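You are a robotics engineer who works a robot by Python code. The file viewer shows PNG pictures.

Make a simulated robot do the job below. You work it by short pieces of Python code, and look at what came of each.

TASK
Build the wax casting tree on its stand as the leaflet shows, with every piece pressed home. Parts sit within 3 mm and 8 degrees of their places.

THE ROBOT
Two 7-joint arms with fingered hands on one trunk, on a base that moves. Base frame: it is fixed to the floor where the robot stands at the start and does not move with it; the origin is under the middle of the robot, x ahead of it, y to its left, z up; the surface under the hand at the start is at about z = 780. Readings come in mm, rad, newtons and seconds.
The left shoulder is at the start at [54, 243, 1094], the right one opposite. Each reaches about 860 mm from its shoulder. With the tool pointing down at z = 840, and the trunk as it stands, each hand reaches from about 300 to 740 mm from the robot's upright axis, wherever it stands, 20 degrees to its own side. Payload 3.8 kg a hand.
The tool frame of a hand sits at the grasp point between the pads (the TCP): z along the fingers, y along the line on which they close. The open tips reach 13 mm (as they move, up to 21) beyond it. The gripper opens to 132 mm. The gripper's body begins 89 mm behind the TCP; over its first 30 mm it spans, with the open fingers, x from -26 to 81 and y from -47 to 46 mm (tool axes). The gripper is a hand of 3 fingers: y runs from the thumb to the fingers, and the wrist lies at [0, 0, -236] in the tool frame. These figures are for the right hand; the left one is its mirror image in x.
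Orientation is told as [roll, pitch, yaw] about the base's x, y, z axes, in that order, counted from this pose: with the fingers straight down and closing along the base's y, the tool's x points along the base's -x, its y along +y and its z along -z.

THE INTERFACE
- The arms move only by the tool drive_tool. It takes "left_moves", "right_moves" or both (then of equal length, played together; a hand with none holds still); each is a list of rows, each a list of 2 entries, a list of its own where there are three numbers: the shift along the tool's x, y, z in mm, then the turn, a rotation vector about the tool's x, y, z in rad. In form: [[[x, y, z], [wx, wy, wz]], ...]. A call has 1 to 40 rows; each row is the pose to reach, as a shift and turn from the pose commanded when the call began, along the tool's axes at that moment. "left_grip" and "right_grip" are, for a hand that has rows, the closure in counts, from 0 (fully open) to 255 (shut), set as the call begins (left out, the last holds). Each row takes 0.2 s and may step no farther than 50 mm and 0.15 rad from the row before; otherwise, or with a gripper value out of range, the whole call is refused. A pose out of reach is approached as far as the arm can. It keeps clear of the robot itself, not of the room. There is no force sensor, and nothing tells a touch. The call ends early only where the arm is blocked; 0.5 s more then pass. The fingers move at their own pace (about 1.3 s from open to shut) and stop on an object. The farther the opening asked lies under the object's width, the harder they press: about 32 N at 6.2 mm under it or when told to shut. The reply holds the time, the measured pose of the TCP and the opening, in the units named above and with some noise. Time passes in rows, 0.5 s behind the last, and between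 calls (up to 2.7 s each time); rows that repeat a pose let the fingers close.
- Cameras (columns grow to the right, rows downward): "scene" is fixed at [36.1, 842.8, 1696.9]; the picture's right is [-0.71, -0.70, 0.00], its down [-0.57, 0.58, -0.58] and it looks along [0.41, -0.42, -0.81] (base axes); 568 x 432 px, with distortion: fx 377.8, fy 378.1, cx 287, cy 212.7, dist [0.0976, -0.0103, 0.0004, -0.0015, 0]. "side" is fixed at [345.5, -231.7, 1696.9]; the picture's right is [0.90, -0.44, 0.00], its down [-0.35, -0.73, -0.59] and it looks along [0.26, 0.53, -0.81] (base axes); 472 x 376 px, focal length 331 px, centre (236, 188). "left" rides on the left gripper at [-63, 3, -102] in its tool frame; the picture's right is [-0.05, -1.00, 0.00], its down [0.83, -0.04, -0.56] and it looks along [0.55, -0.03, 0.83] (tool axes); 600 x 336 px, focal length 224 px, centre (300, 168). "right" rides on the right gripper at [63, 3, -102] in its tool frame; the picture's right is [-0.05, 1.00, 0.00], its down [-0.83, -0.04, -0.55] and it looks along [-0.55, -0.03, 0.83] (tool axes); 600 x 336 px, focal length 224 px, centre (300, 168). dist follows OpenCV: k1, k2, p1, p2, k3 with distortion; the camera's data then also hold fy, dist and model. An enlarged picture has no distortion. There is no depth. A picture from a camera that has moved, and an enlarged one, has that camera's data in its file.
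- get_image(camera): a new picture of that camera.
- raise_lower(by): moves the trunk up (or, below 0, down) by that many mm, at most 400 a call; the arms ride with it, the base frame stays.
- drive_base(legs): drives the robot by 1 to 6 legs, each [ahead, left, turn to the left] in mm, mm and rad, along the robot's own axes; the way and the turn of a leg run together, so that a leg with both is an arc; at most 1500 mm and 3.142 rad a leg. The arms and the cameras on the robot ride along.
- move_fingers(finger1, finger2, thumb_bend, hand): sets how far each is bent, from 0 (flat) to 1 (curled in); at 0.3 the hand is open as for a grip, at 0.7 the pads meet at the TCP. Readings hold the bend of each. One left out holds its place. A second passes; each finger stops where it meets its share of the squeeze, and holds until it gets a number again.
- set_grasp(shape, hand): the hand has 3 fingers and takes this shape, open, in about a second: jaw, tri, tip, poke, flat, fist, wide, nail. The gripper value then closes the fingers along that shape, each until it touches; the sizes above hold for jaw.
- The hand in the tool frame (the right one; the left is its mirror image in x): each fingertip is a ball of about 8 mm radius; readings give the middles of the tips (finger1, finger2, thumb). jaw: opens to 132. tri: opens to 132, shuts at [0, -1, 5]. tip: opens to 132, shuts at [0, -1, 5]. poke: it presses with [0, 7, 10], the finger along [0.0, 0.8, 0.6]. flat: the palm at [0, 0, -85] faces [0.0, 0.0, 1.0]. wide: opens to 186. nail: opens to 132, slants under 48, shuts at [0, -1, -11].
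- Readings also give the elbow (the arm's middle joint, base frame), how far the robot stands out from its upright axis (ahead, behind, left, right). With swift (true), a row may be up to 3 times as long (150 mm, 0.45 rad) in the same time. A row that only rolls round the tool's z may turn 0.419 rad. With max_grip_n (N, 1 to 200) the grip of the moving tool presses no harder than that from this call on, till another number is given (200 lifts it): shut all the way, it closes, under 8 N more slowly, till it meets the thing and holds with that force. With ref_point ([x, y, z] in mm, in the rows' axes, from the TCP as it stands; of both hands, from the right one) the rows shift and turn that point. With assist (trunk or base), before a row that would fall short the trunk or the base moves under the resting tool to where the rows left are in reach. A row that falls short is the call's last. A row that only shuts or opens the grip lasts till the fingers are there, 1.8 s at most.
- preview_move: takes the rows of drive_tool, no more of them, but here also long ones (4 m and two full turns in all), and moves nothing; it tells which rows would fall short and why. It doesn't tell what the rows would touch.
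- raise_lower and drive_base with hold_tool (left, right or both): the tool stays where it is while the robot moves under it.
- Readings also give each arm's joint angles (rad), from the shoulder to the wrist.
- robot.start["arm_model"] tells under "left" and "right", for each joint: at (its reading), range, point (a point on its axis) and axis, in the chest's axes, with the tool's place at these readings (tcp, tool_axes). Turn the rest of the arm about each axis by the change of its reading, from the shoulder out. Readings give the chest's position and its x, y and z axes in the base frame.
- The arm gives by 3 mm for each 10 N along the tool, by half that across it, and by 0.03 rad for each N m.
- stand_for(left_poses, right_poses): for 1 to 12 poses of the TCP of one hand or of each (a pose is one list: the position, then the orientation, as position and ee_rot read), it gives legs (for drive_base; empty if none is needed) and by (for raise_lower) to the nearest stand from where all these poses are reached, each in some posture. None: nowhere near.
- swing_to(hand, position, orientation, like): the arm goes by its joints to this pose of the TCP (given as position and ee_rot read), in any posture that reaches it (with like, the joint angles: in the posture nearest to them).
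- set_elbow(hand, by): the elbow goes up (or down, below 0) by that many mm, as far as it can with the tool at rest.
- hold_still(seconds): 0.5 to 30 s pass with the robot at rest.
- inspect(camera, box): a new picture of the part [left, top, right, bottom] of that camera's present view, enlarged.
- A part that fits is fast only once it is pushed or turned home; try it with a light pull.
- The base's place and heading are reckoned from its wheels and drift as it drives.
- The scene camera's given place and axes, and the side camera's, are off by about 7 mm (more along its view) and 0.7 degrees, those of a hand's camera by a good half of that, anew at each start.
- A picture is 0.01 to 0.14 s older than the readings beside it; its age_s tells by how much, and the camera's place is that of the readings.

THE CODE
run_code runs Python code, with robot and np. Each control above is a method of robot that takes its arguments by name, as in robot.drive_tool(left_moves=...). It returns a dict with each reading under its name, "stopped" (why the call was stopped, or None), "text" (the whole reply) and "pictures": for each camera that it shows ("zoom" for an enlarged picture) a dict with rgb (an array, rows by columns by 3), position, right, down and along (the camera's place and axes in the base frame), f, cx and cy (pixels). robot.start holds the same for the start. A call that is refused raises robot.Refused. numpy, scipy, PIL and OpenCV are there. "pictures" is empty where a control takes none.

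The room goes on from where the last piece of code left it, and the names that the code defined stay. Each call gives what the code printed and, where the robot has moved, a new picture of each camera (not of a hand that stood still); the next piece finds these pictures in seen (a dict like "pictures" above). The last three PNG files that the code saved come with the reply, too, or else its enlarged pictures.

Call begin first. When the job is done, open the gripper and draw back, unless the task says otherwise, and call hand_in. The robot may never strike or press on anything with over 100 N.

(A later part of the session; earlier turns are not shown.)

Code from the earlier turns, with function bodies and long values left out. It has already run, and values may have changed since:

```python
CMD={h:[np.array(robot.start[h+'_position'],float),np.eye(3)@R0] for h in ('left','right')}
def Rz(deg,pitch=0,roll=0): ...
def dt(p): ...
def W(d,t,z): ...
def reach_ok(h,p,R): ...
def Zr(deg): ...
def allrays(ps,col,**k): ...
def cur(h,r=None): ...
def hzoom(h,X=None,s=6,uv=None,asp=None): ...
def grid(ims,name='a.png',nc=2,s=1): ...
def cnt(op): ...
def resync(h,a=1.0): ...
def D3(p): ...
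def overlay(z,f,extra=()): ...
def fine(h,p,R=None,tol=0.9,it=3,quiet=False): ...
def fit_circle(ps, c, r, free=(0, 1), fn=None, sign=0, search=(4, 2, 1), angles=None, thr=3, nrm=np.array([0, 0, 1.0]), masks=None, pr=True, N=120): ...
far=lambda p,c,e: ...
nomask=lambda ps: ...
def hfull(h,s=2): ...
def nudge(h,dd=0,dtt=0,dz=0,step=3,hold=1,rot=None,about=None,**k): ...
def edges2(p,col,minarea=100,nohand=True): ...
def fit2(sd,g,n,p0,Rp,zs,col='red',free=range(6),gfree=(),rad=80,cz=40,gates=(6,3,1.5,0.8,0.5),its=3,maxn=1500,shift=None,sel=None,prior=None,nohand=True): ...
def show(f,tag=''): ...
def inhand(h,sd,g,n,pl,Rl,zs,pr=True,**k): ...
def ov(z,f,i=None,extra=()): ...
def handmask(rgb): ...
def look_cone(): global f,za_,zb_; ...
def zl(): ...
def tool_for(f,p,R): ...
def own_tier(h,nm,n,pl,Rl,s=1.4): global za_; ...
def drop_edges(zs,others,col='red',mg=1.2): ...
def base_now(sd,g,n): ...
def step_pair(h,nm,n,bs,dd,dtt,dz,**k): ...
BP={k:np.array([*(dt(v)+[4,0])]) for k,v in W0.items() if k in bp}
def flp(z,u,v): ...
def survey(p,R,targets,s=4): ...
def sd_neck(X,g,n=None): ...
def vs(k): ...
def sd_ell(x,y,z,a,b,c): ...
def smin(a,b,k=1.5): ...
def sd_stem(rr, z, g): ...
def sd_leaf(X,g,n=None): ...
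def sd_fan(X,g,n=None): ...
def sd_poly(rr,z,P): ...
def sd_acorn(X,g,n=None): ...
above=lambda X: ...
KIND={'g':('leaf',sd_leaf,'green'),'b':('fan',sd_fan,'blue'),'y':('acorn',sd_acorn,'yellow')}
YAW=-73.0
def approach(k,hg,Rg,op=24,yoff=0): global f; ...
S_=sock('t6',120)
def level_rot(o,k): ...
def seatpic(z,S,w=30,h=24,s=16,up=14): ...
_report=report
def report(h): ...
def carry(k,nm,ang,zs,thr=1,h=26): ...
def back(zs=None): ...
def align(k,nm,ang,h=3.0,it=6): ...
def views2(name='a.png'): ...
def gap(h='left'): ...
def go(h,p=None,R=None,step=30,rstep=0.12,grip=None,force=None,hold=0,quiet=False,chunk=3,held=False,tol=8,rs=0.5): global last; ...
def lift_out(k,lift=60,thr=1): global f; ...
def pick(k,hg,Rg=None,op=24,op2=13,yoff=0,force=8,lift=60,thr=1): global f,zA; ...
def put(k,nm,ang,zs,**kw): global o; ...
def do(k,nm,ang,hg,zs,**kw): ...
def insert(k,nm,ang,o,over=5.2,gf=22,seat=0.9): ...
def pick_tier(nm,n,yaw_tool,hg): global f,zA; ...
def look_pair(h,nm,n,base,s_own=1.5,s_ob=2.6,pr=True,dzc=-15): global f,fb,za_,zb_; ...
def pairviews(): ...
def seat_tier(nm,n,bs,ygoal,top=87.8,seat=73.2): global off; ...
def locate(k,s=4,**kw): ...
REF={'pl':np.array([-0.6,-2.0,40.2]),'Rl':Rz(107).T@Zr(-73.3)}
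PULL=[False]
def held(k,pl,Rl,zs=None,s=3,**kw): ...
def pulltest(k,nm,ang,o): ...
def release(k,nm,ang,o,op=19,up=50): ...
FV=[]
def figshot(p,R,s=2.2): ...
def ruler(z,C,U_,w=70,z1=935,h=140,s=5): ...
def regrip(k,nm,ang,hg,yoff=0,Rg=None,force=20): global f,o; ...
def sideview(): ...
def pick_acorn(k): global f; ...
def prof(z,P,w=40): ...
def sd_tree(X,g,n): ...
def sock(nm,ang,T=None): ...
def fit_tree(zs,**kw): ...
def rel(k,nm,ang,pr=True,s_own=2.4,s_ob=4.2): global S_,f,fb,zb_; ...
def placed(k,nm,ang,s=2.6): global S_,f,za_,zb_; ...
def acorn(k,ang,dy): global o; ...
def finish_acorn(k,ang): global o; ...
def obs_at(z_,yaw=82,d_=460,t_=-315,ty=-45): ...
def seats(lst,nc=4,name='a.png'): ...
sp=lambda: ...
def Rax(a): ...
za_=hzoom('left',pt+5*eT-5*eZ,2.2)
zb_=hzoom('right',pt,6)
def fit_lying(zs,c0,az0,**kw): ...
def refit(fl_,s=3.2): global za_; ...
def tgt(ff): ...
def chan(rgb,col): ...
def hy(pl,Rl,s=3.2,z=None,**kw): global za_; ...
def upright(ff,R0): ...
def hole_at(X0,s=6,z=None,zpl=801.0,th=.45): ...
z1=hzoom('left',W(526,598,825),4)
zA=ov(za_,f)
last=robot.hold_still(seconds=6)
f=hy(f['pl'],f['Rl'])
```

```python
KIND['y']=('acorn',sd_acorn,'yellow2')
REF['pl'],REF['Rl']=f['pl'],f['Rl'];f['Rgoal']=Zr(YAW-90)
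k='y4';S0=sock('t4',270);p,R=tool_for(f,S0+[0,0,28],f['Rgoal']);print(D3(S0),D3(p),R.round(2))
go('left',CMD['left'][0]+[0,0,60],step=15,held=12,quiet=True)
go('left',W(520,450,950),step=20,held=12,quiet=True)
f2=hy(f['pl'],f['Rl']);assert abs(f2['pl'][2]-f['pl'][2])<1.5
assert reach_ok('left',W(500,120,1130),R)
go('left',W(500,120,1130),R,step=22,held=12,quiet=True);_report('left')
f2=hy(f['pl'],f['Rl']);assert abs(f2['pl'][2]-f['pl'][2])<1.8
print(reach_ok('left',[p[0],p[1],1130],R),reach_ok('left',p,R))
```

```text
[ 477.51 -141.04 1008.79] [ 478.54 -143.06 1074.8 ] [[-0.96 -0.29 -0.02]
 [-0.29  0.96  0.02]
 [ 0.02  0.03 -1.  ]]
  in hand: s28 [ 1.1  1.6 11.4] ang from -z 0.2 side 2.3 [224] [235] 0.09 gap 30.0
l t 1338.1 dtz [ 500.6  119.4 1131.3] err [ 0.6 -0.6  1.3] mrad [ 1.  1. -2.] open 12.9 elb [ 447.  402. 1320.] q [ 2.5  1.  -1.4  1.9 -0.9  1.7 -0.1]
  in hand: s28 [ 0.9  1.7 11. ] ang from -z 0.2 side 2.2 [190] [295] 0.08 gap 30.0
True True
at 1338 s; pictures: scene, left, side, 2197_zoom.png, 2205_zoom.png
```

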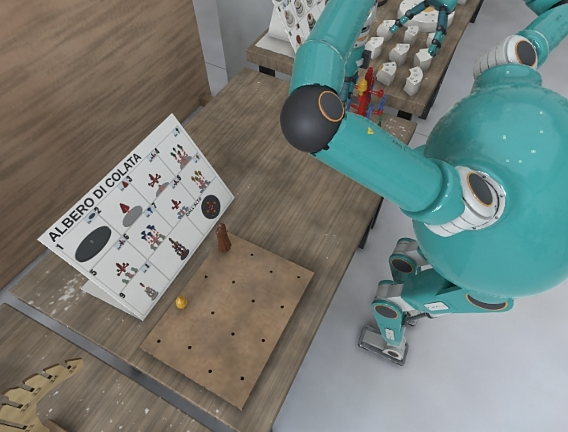

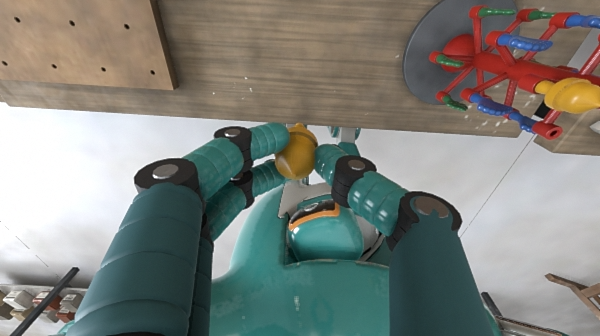

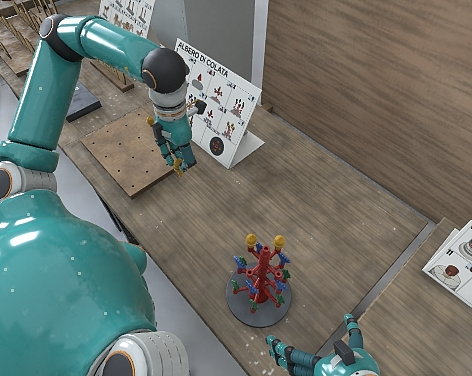

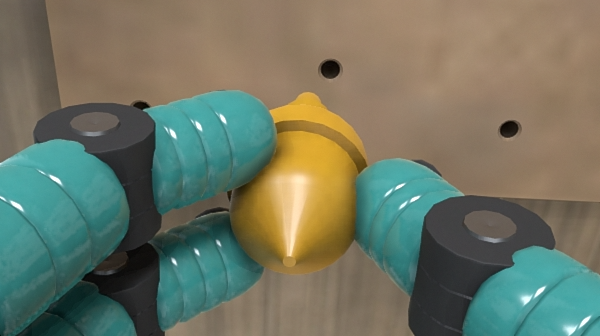

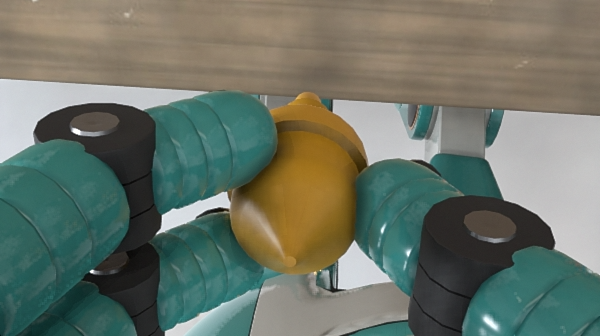

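```python
f2['Rgoal']=f['Rgoal'];f=f2;REF['pl'],REF['Rl']=f['pl'],f['Rl']
p,R=tool_for(f,S0+[0,0,28],Zr(YAW-90))
go('left',[p[0],p[1],1130],R,step=22,held=12,quiet=True)
go('left',p,R,step=12,held=12,hold=1,quiet=True);_report('left')
o=rel(k,'t4',270);REF['pl'],REF['Rl']=f['pl'],f['Rl']
grid([ov(za_,f,0,[S_,o['tipw']])[::-1,::-1],ov(zb_,f,1,[S_-f['sh'][1]])[::-1,::-1]])
```

```text
l t 1344.8 dtz [ 478.6 -141.6 1075.6] err [ 0.2  1.5 -0.1] mrad [ 4.  5. -2.] open 12.6 elb [ 453.  148. 1301.] q [ 2.6  0.2 -1.4  1.2 -1.   1.6  0. ]
    tip [-0.7  1.5 15.9] base [-0.5  1.5 27.3] tilt [1.2 0.1] yaw -90.1 pl [ 1.5  0.5 39.1] n [116 180] [344 355] rms 0.12 0.2 sh [-0.1  0.9  0.6]
at 1345 s; pictures: scene, left, side, a.png
```

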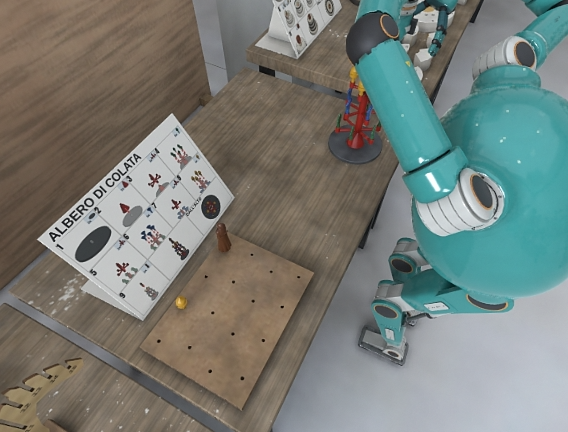

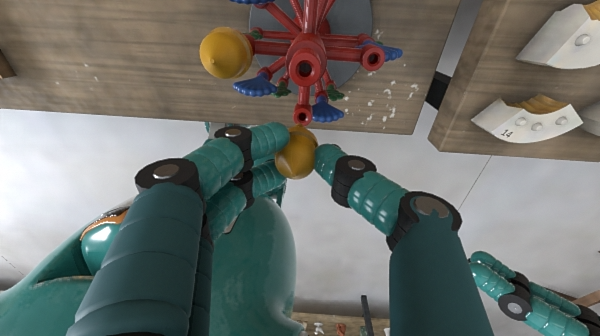

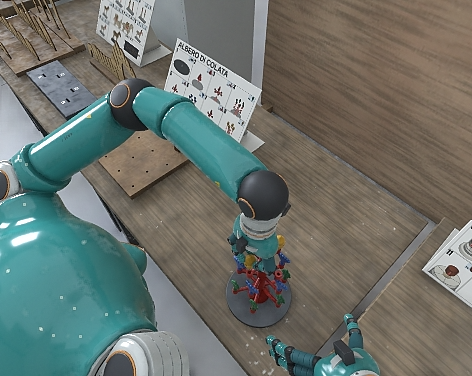

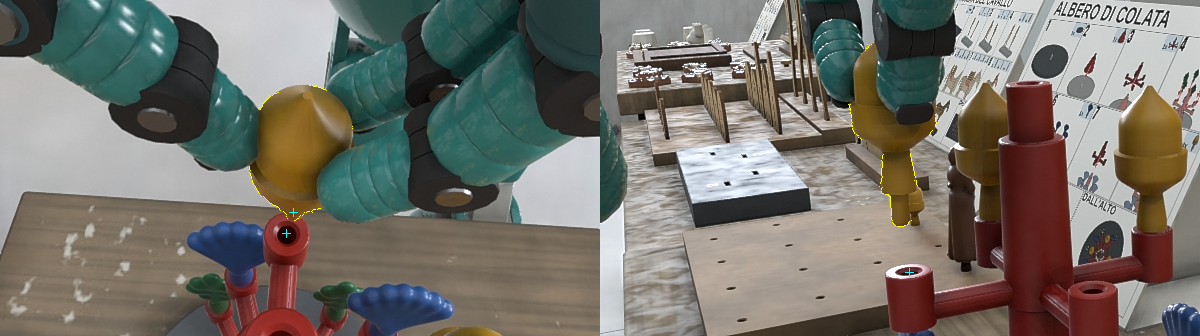

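```python
o=align(k,'t4',270)
grid([ov(za_,f,0,[S_,o['tipw']])[::-1,::-1],ov(zb_,f,1,[S_-f['sh'][1]])[::-1,::-1]])
```

```text
tip [-0.7  1.5 15.8] base [-0.5  1.5 27.2] tilt [1.2 0. ] yaw -90.1 pl [ 1.6  0.5 39.2] n [117 185] [345 343] rms 0.12 0.2 sh [-0.1  0.9  0.5]
    tip [ 0.6 -1.3  2.9] base [ 0.8 -1.4 14.3] tilt [ 1.  -0.3] yaw -90.1 pl [ 1.3  0.7 39.1] n [117 200] [305 381] rms 0.12 0.2 sh [-0.6  0.5  0.6]
    tip [ 0.1 -0.2  2.4] base [ 0.3 -0.2 13.8] tilt [ 0.9 -0.1] yaw -90.2 pl [ 1.3  0.7 39. ] n [131 196] [340 364] rms 0.13 0.2 sh [-0.9  0.1  0. ]
at 1346 s; pictures: scene, left, side, a.png
```

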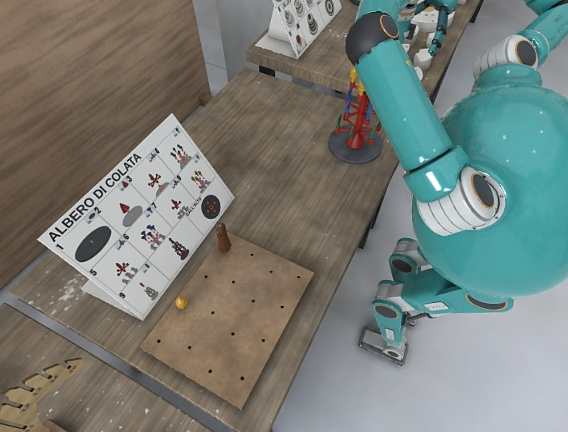

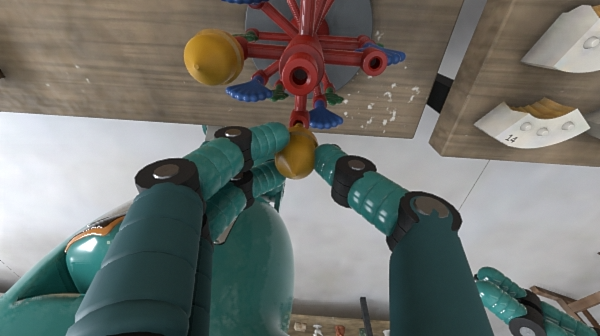

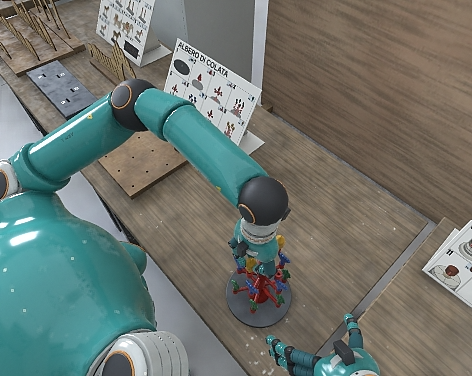

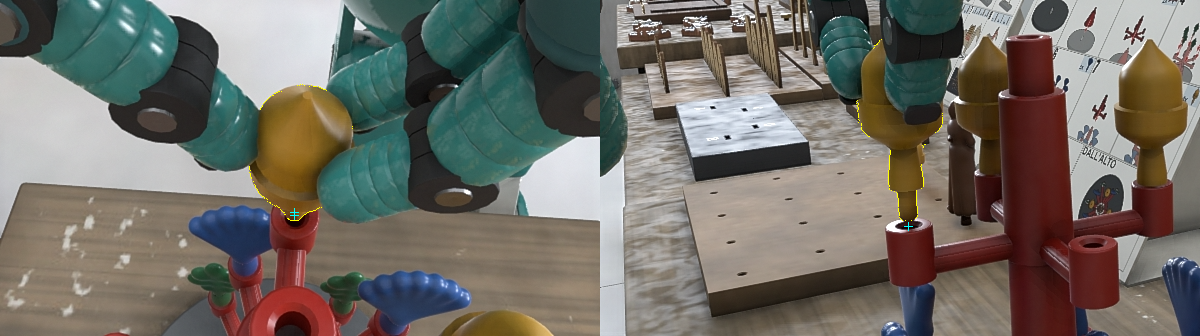

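```python
o=insert(k,'t4',270,o,gf=18)
print(last['left_fingertips'])
grid([seatpic(hzoom('right',S_+[0,0,3],6),S_-f['sh'][1],w=24,h=21,s=16,up=13),ov(zb_,f,1)[::-1,::-1]])
```

```text
tip [-0.1  0.1 -2.5] base [ 0.1 -0.   8.9] tilt [ 1.3 -0.8] yaw -90.3 pl [ 1.4  0.9 38.8] n [ 89 155] [291 375] rms 0.14 0.22 sh [-0.6 -0.4 -1.4]
    tip [-0.1 -0.  -3.8] base [ 0.2 -0.2  7.6] tilt [ 1.2 -0.6] yaw -90.4 pl [ 1.2  0.8 38.8] n [ 91 146] [253 393] rms 0.14 0.21 sh [-0.2 -0.7 -1.7]
    tip [-0.2 -0.  -9. ] base [-0.1 -0.2  2.4] tilt [ 0.6 -0.8] yaw -90.3 pl [ 1.   0.9 38.8] n [ 81 142] [280 360] rms 0.12 0.22 sh [ 0.3 -0.6 -1.8]
    tip [ -0.1   0.1 -11. ] base [-0.1  0.1  0.4] tilt [-0.  -0.2] yaw -90.1 pl [ 1.1  0.8 38.4] n [ 73 140] [277 261] rms 0.13 0.21 sh [ 0.1 -0.9 -2.7]
    give 4.8 mm
[[-12.7, 14.4, 4.6], [11.9, 15.2, 4.6], [-0.4, -14.3, 4.1]]
at 1352 s; pictures: scene, left, side, a.png
```

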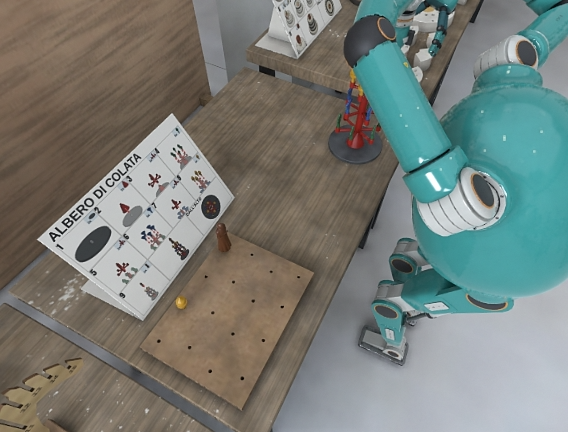

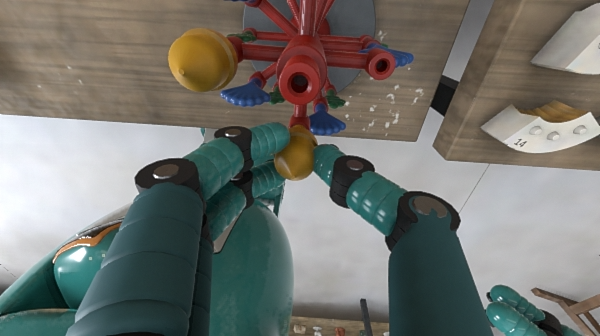

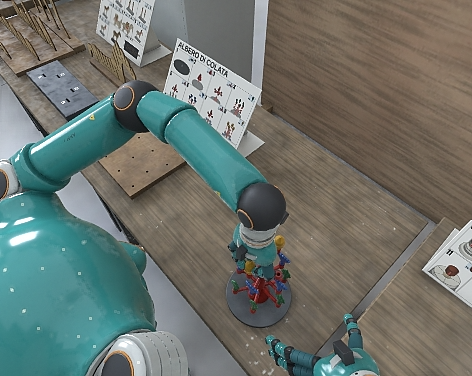

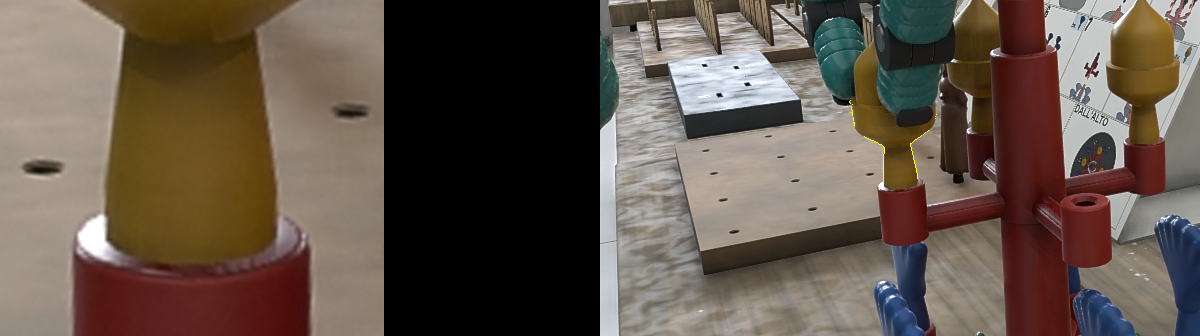

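```python
release(k,'t4',270,o,op=40,up=52);_report('left')
grid([seatpic(hzoom('right',S_+[0,0,3],6),S_-f['sh'][1],w=24,h=21,s=16,up=13),zb_['rgb'][::-1,::-1]])
```

```text
pull: slid in fingers 0.1 rose 2.0
Traceback (most recent call last):
  File "code135", line 1, in <module>
    release(k,'t4',270,o,op=40,up=52);_report('left')
    ~~~~~~~^^^^^^^^^^^^^^^^^^^^^^^^^^
  File "code81", line 14, in release
    pulltest(k,nm,ang,o)
    ~~~~~~~~^^^^^^^^^^^^
  File "code81", line 9, in pulltest
    assert ro<1.4,'came up'
           ^^^^^^
AssertionError: came up
at 1354 s; pictures: scene, side, 2246_zoom.png, 2247_zoom.png
```

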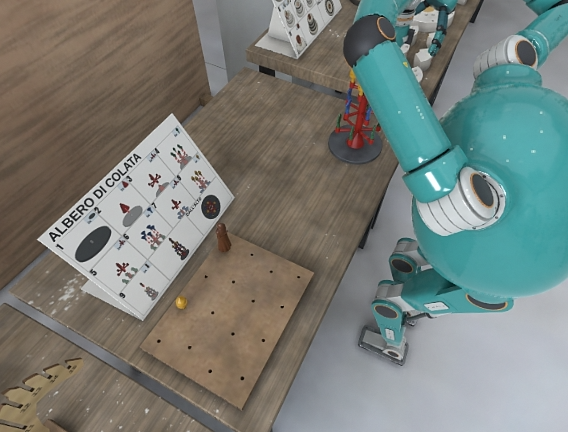

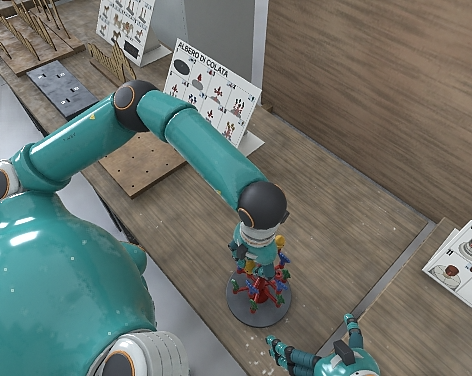

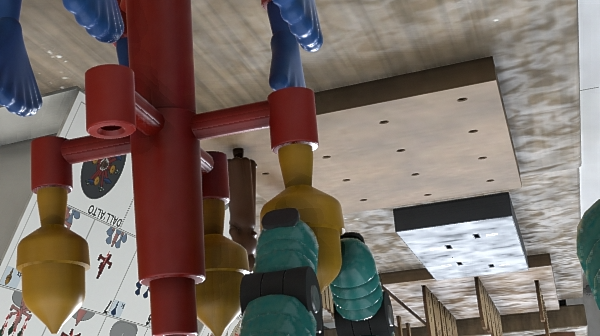

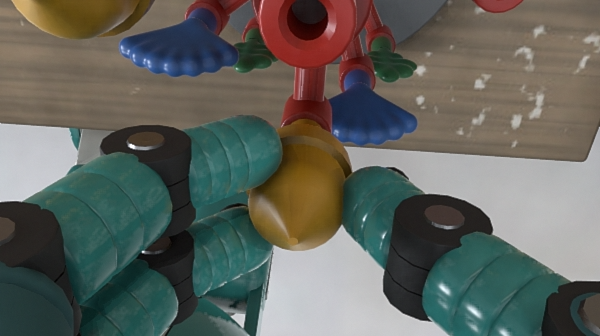

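```python
zs_=hzoom('right',S_+[0,0,3],6)
_report('left');print(f['pl'],f['n'],f['sh'],last['left_fingertips'])
grid([seatpic(zs_,S_-f['sh'][1],w=24,h=21,s=16,up=13),ov(zb_,f,1)[::-1,::-1],zs_['rgb'][::-1,::-1],ov(za_,f,0)[::-1,::-1]])
```

```text
l t 1354.4 dtz [ 477.1 -144.2 1049.3] err [-1.3 -0.9 -2.2] mrad [ 5.  3. -4.] open 11.7 elb [ 459.  143. 1298.] q [ 2.6  0.2 -1.5  1.3 -1.   1.5  0. ]
[ 0.54  0.59 39.25] [ 92 141] [[ 0.    0.    0.  ]
 [-0.62 -0.52 -1.55]] [[-12.7, 14.4, 4.6], [11.9, 15.2, 4.6], [-0.5, -15.8, 5.4]]
at 1354 s; pictures: a.png
```

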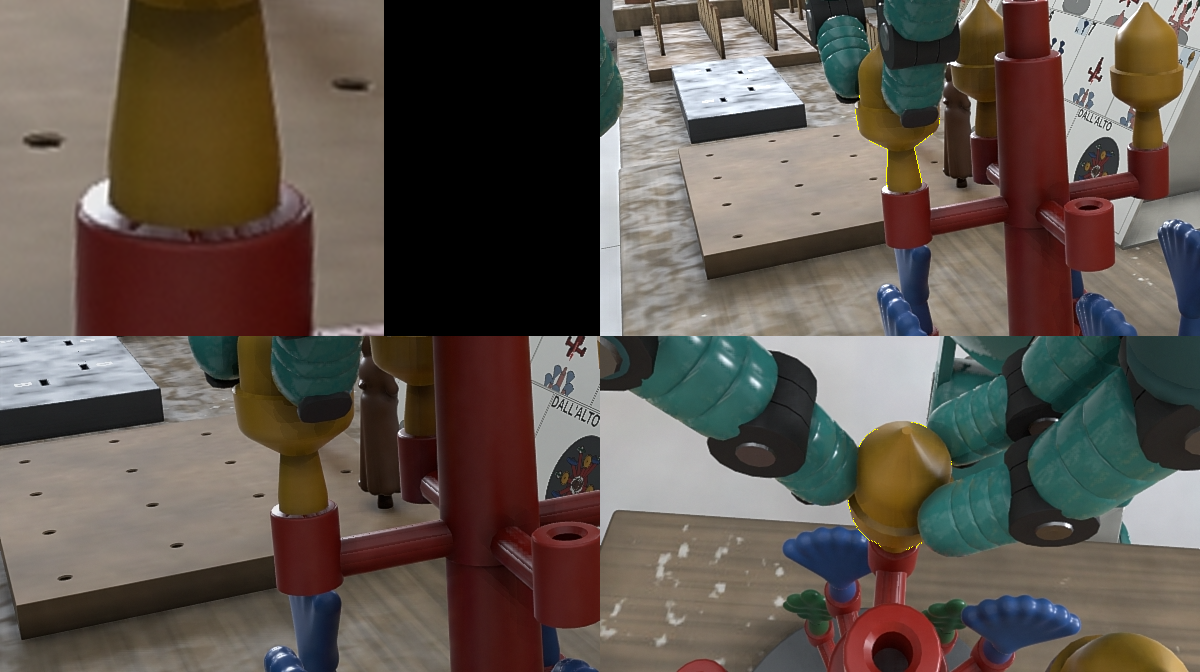

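```python
nudge('left',0,0,-2.5,step=2)
go('left',grip=cnt(40),hold=3,quiet=True)
go('left',CMD['left'][0]+[0,0,52],step=10,hold=1,quiet=True)
placed(k,'t4',270);_report('left')
grid([seatpic(hzoom('right',S_+[0,0,3],6),S_-f['sh'][1],w=24,h=21,s=16,up=13),zb_['rgb'][::-1,::-1]])
```

```text
PLACED y4 t4 270 off [-0.1 -0.1  0.9] {'yaw': -73.0, 'tilt_dt': array([0.39, 0.19])} [248 234] tier [ 521.5 -143.9  991.1]
l t 1359.3 dtz [ 477.7 -146.5 1100.7] err [-0.7 -3.1 -0.3] mrad [ 1.  2. -3.] open 37.8 elb [ 444.  143. 1313.] q [ 2.6  0.2 -1.4  1.2 -0.9  1.6 -0. ]
at 1359 s; pictures: scene, left, side, a.png
```

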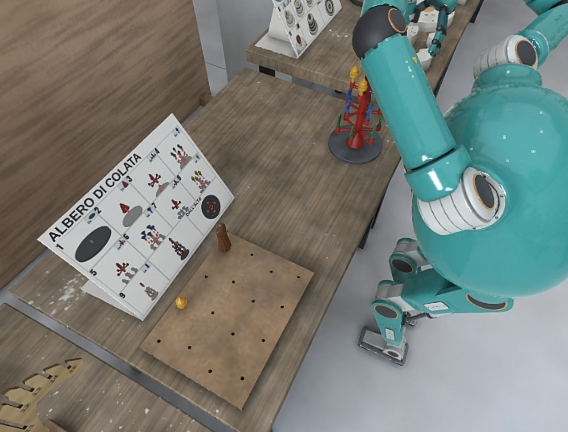

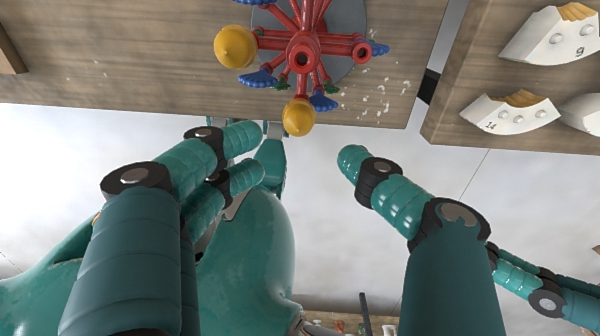

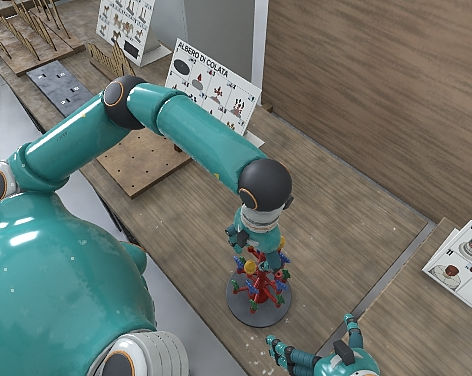

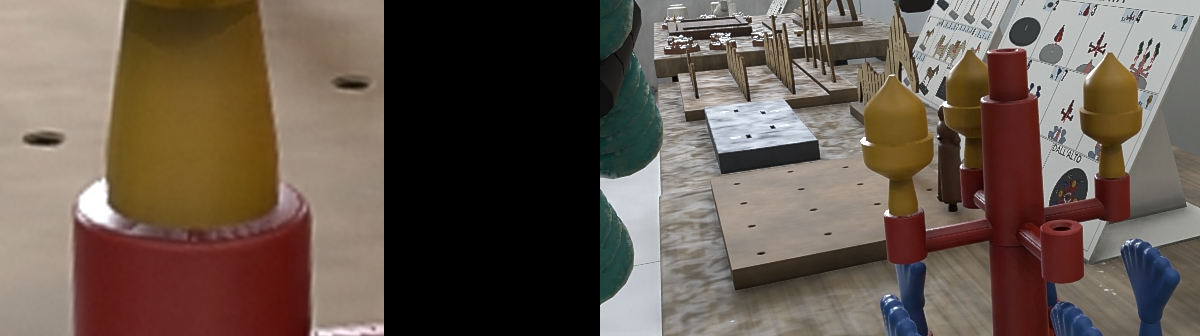

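```python
p0=CMD['left'][0];go('left',[p0[0],p0[1],1125],quiet=True,step=20);go('left',W(500,120,1125),quiet=True)
go('left',W(520,300,1030),Rz(107),quiet=True);go('left',W(520,480,960),quiet=True);go('left',W(580,585,940),quiet=True);_report('left')
k='y3';BP[k]=np.array([666.8,596.])
pick(k,31.5,op=44,op2=32,yoff=-1.8,force=7,lift=0.5,thr=12)
f=hy(f['pl'],f['Rl']);zA=ov(za_,f)
last=robot.hold_still(seconds=3)
f=hy(f['pl'],f['Rl']);print(last['left_fingertips'])
grid([zA[::-1,::-1],ov(za_,f)[::-1,::-1]])
```

```text
l t 1372.9 dtz [579.9 586.  940. ] err [-0.1  1.   0. ] mrad [ 4.  1. -6.] open 38.0 elb [ 285.  588. 1213.] q [ 2.1  1.9 -1.8  1.6 -1.3  1.4  0.1]
  y3 dtz [665.41 598.33 802.5 ] {'yaw': -73.0, 'tilt_dt': array([0., 0.])}  rms 0.07 [445] [445] sh [] sd [0.03 0.04]
  y3 dtz [666.74 599.11 802.5 ] {'yaw': -73.0, 'tilt_dt': array([0., 0.])}  rms 0.11 [446] [474] sh [] sd [0.03 0.04]
  grip 17.3 [[-12.3, 17.0, 5.4], [12.1, 15.9, 5.4], [0.3, -17.2, 3.8]]
   dtz [664.72 598.88 821.85] {'yaw': -72.99, 'tilt_dt': array([-0.1 ,  0.44])} ('tool', array([-1.23,  1.96, 35.35])) rms 0.23 [166] [292] sh [] sd [0.06 0.07 0.09 0.18 0.17]
  in hand: s28 [-0.6  2.1  9.6] ang from -z -3.2 side 2.1 [244] [322] 0.12 gap 30.7
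  in hand: s28 [-0.5  2.1  9.9] ang from -z -3.4 side 2.3 [246] [316] 0.12 gap 30.7
[[-11.9, 16.2, 4.4], [12.0, 14.6, 4.8], [0.3, -15.3, 3.2]]
at 1388 s; pictures: scene, left, side, a.png
```

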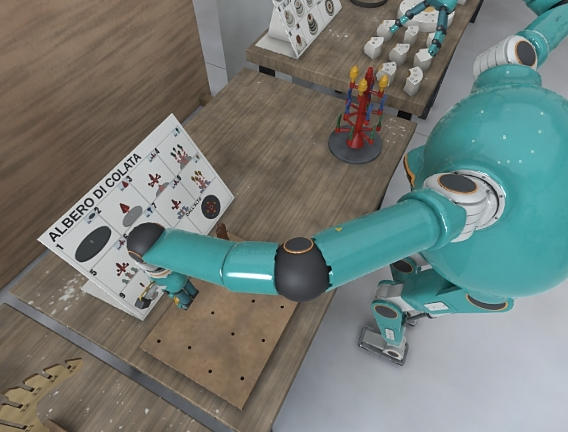

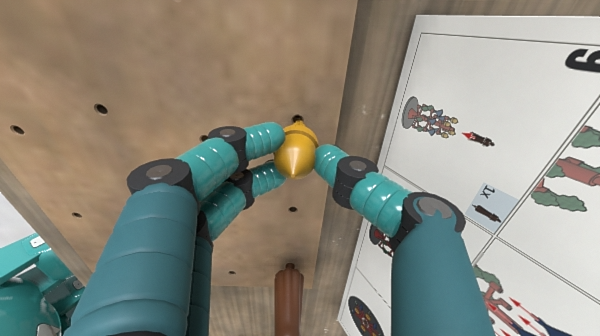

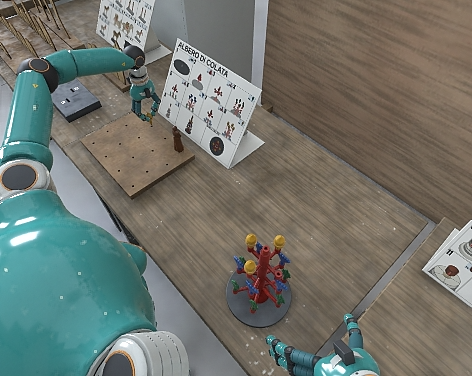

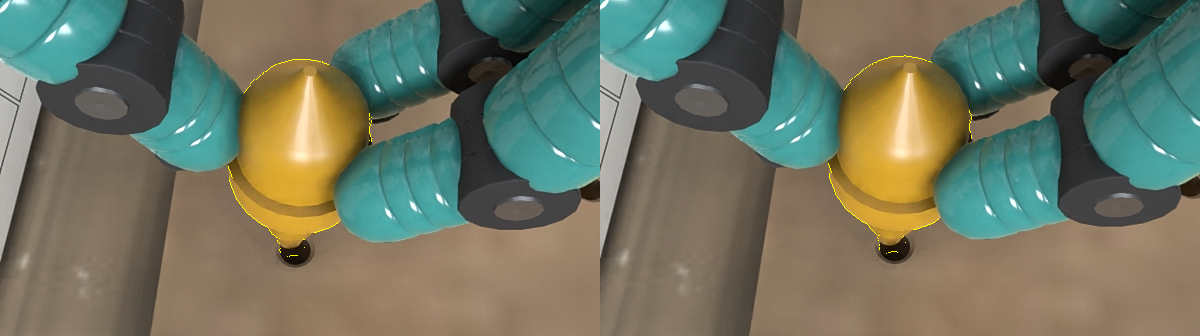

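```python
REF['pl'],REF['Rl']=f['pl'],f['Rl']
S0=sock('t4',0);p,R=tool_for(f,S0+[0,0,28],Zr(YAW));print(D3(S0),D3(p),R.round(2))
go('left',CMD['left'][0]+[0,0,50],step=15,held=12,quiet=True)
go('left',W(540,540,940),step=20,held=12,quiet=True)
f2=hy(f['pl'],f['Rl']);assert abs(f2['pl'][2]-f['pl'][2])<1.8
go('left',W(520,400,980),step=22,held=12,quiet=True)
assert reach_ok('left',W(520,120,1135),R)
go('left',W(520,120,1135),R,step=22,held=12,quiet=True);_report('left')
f2=hy(f2['pl'],f2['Rl']);assert abs(f2['pl'][2]-f['pl'][2])<2
f=f2;REF['pl'],REF['Rl']=f['pl'],f['Rl'];p,R=tool_for(f,S0+[0,0,28],Zr(YAW))
print(reach_ok('left',[p[0],p[1],1135],R),reach_ok('left',p,R))
assert reach_ok('left',[p[0],p[1],1135],R) and reach_ok('left',p,R)
go('left',[p[0],p[1],1135],R,step=22,held=12,quiet=True)
go('left',p,R,step=12,held=12,hold=1,quiet=True);_report('left')
o=rel(k,'t4',0);REF['pl'],REF['Rl']=f['pl'],f['Rl']
grid([ov(za_,f,0,[S_,o['tipw']])[::-1,::-1],ov(zb_,f,1,[S_-f['sh'][1]])[::-1,::-1]])
```

```text
[ 521.14 -185.59 1008.79] [ 523.67 -185.44 1074.62] [[ 0.29 -0.96 -0.02]
 [-0.95 -0.29 -0.07]
 [ 0.06  0.04 -1.  ]]
  in hand: s28 [-0.6  1.9  9.7] ang from -z -1.2 side 2.4 [250] [264] 0.09 gap 30.7
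l t 1401.8 dtz [ 520.5  117.8 1134. ] err [ 0.5 -2.2 -1. ] mrad [-5.  3. -1.] open 14.6 elb [ 448.  416. 1314.] q [ 2.5  1.1 -1.4  1.8 -0.9  1.6  1.4]
  in hand: s28 [-0.8  1.5 10. ] ang from -z -1.7 side 2.4 [259] [264] 0.08 gap 29.9
True True
l t 1409.0 dtz [ 523.5 -187.9 1075.9] err [ 0.4 -1.8  1.2] mrad [ 0. -5.  2.] open 14.6 elb [ 447.  108. 1276.] q [ 2.6  0.1 -1.4  0.9 -1.   1.6  1.4]
    tip [ 0.   0.4 17.2] base [-0.1  0.4 28.6] tilt [-0.4  0.3] yaw 0.1 pl [-1.4  0.3 38.1] n [144 265] [200 333] rms 0.14 0.19 sh [ 1.8 -1.1 -0. ]
at 1409 s; pictures: scene, left, side, a.png
```

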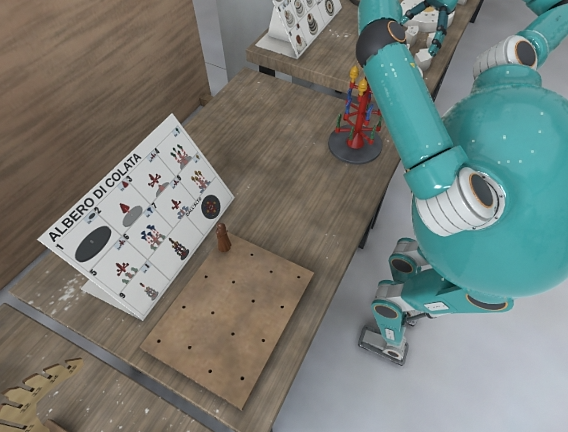

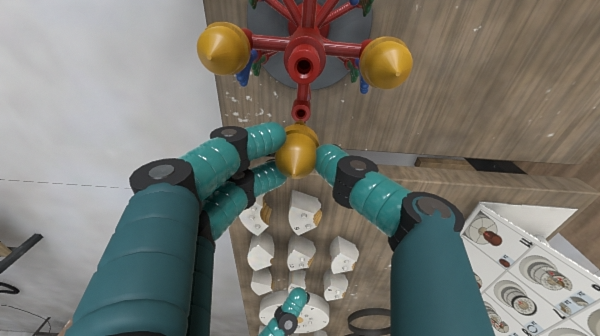

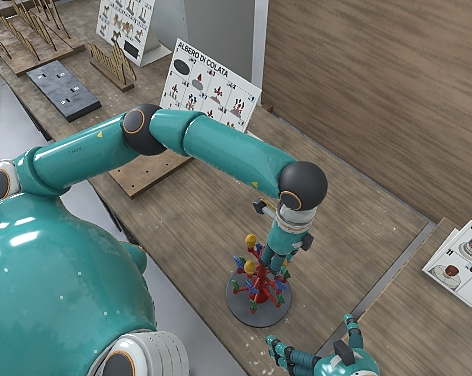

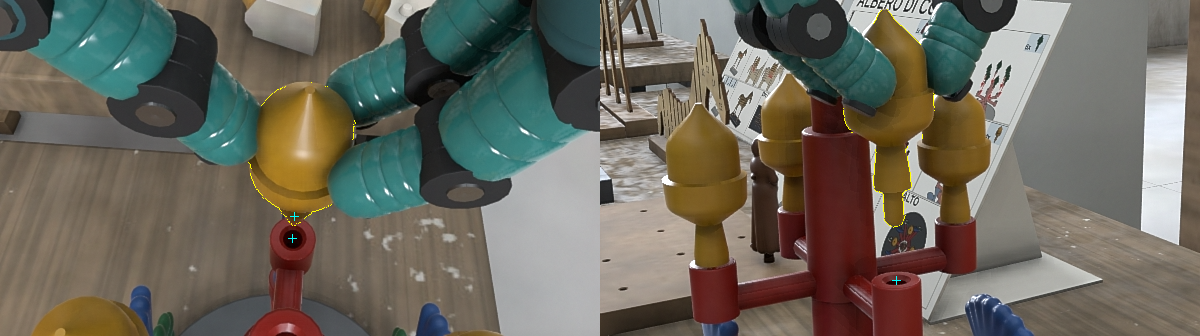

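```python
o=align(k,'t4',0)
o=insert(k,'t4',0,o,gf=18)
print(last['left_fingertips'])
grid([seatpic(hzoom('right',S_+[0,0,3],6),S_-f['sh'][1],w=24,h=21,s=16,up=13),ov(zb_,f,1)[::-1,::-1]])
```

```text
tip [ 0.   0.3 17.2] base [-0.1  0.4 28.6] tilt [-0.4  0.3] yaw 0.1 pl [-1.3  0.3 38.3] n [145 256] [201 357] rms 0.14 0.19 sh [ 1.8 -1.2 -0.1]
    tip [0.9 0.9 3.3] base [ 0.9  0.9 14.7] tilt [-0.4 -0. ] yaw 0.1 pl [-1.4  0.2 38.4] n [153 238] [215 368] rms 0.15 0.2 sh [ 0.   0.4 -0.3]
    tip [-0.5 -0.4  3.5] base [-0.3 -0.2 14.9] tilt [1.1 1.3] yaw 0.2 pl [-0.6  0.6 38.4] n [170 229] [213 344] rms 0.16 0.18 sh [ 0.8  0.4 -0.8]
    tip [-0.1  0.  -3.4] base [-0.   0.1  8. ] tilt [0.6 0.3] yaw 0.2 pl [-1.2  0.5 38.3] n [140 194] [211 376] rms 0.16 0.17 sh [0.8 0.1 0.1]
    tip [-0.1  0.3 -9.7] base [-0.   0.2  1.7] tilt [ 0.5 -0.7] yaw 0.1 pl [-1.7  0.5 38.3] n [134 178] [221 359] rms 0.16 0.18 sh [ 0.1 -1.2  0.5]
    tip [  0.1   0.4 -10.3] base [-0.1  0.3  1.1] tilt [-0.6 -0.6] yaw 0.1 pl [-1.8  0.3 38. ] n [129 158] [216 355] rms 0.17 0.2 sh [-1.2 -1.  -0.8]
    give 3.4 mm
[[-12.1, 15.2, 4.0], [12.0, 12.4, 5.0], [0.0, -14.8, 2.5]]
at 1415 s; pictures: scene, left, side, a.png
```

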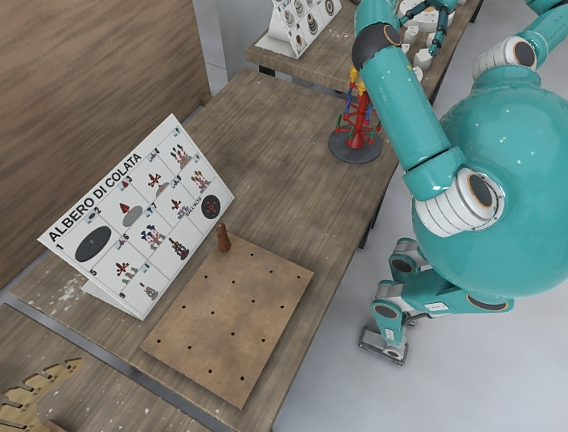

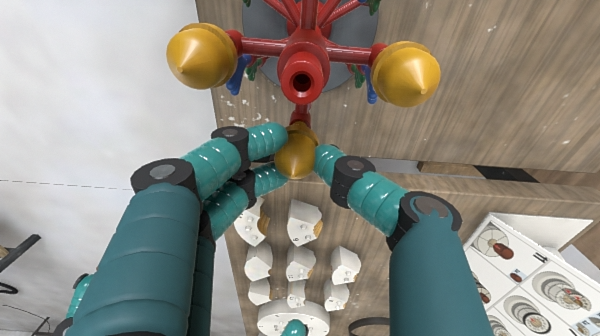

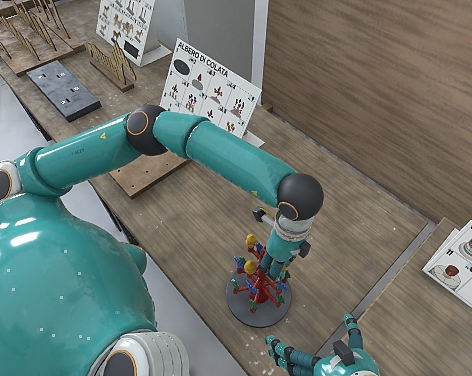

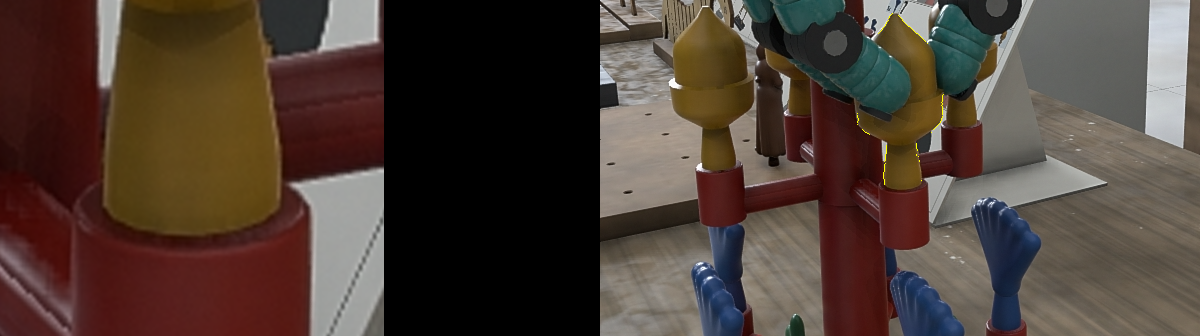

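```python
zs0=hzoom('right',S_+[0,0,3],6);Sx=S_-f['sh'][1];A0=seatpic(zs0,Sx,w=24,h=21,s=16,up=13)
nudge('left',0,0,-1.8,step=1,hold=2);g_=o['give'];o=rel(k,'t4',0);o['give']=g_+1.8
zs1=hzoom('right',S_+[0,0,3],6);A1=seatpic(zs1,Sx,w=24,h=21,s=16,up=13)
nudge('left',0,0,o['give'],step=2);nudge('left',0,0,0,grip=255,force=3,hold=2)
zs2=hzoom('right',S_+[0,0,3],6);A2=seatpic(zs2,Sx,w=24,h=21,s=16,up=13);_report('left')
nudge('left',0,0,4,step=1.4);_report('left');PULL[0]=True;o2=rel(k,'t4',0);PULL[0]=False
zs3=hzoom('right',S_+[0,0,3],6);A3=seatpic(zs3,Sx,w=24,h=21,s=16,up=13)
grid([A0,A1,A2,A3],nc=4)
```

```text
tip [  0.4   0.7 -10.2] base [0.1 0.5 1.2] tilt [-1.1 -0.9] yaw 0.1 pl [-1.9  0.1 37.9] n [135 170] [213 349] rms 0.16 0.2 sh [-1.  -1.  -0.5]
l t 1418.2 dtz [ 522.8 -185.  1047. ] err [0.4 2.  2.4] mrad [ 0. -4.  3.] open 14.0 elb [ 453.  108. 1266.] q [ 2.5  0.1 -1.5  0.9 -1.   1.6  1.4]
l t 1419.1 dtz [ 522.8 -186.3 1048.6] err [0.3 0.7 0. ] mrad [ 0. -5.  4.] open 13.3 elb [ 451.  110. 1265.] q [ 2.6  0.1 -1.5  0.9 -1.   1.6  1.4]
    tip [ -0.1   0.3 -10.2] base [-0.1  0.2  1.2] tilt [ 0.3 -0.6] yaw 0.2 pl [-1.9  0.5 40.2] n [133 188] [212 371] rms 0.16 0.18 sh [ 0.  -1.1 -0.9]
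at 1419 s; pictures: scene, side, a.png
```

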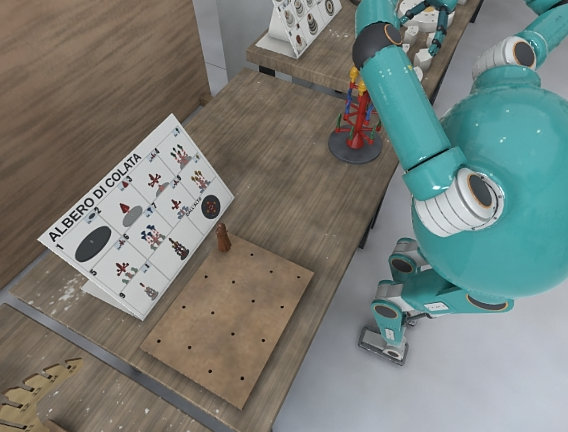

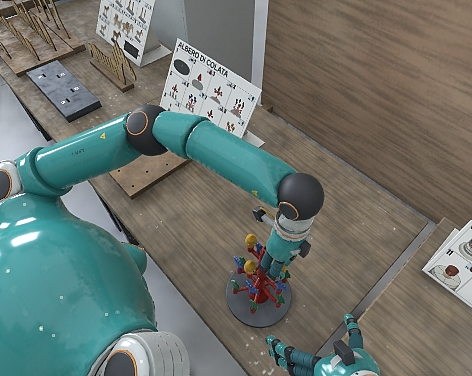

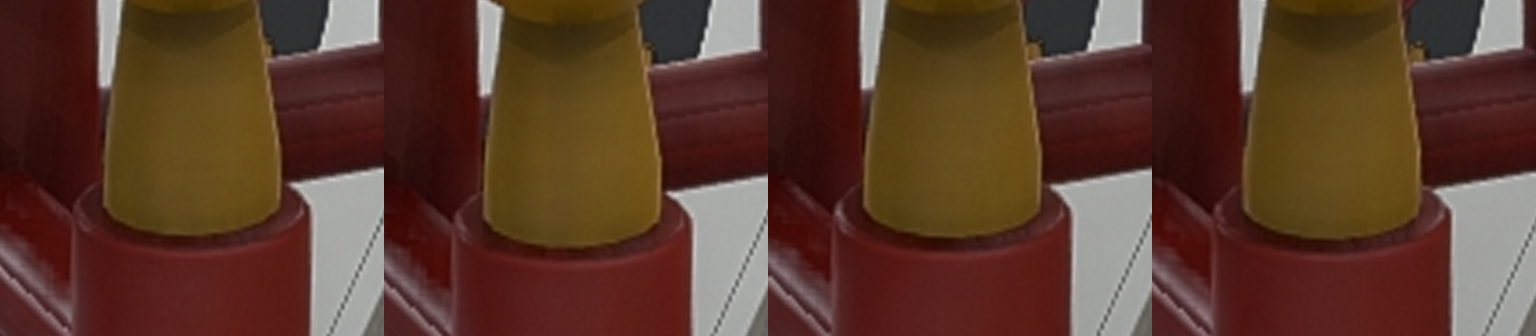

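```python
go('left',grip=cnt(40),hold=3,quiet=True)
go('left',CMD['left'][0]+[0,0,55],step=10,hold=1,quiet=True)
placed(k,'t4',0);_report('left')
print(type(FV),len(FV))
grid([za_['rgb'][::-1,::-1],zb_['rgb'][::-1,::-1]])
grid([ (z['rgb'][::-1,::-1]) for z in (FV.values() if isinstance(FV,dict) else FV)],'b.png')
```

```text
PLACED y3 t4 0 off [0.3 0.5 1.4] {'yaw': -72.98, 'tilt_dt': array([-0.75, -2.01])} [253 232] tier [ 522.5 -141.3  988.3]
l t 1423.2 dtz [ 523.8 -187.  1102.3] err [ 1.4 -0.  -1.3] mrad [-1.  4.  0.] open 37.8 elb [ 434.   95. 1283.] q [ 2.6  0.  -1.4  0.8 -0.9  1.7  1.3]
<class 'list'> 7
at 1423 s; pictures: scene, left, side, a.png, b.png
```

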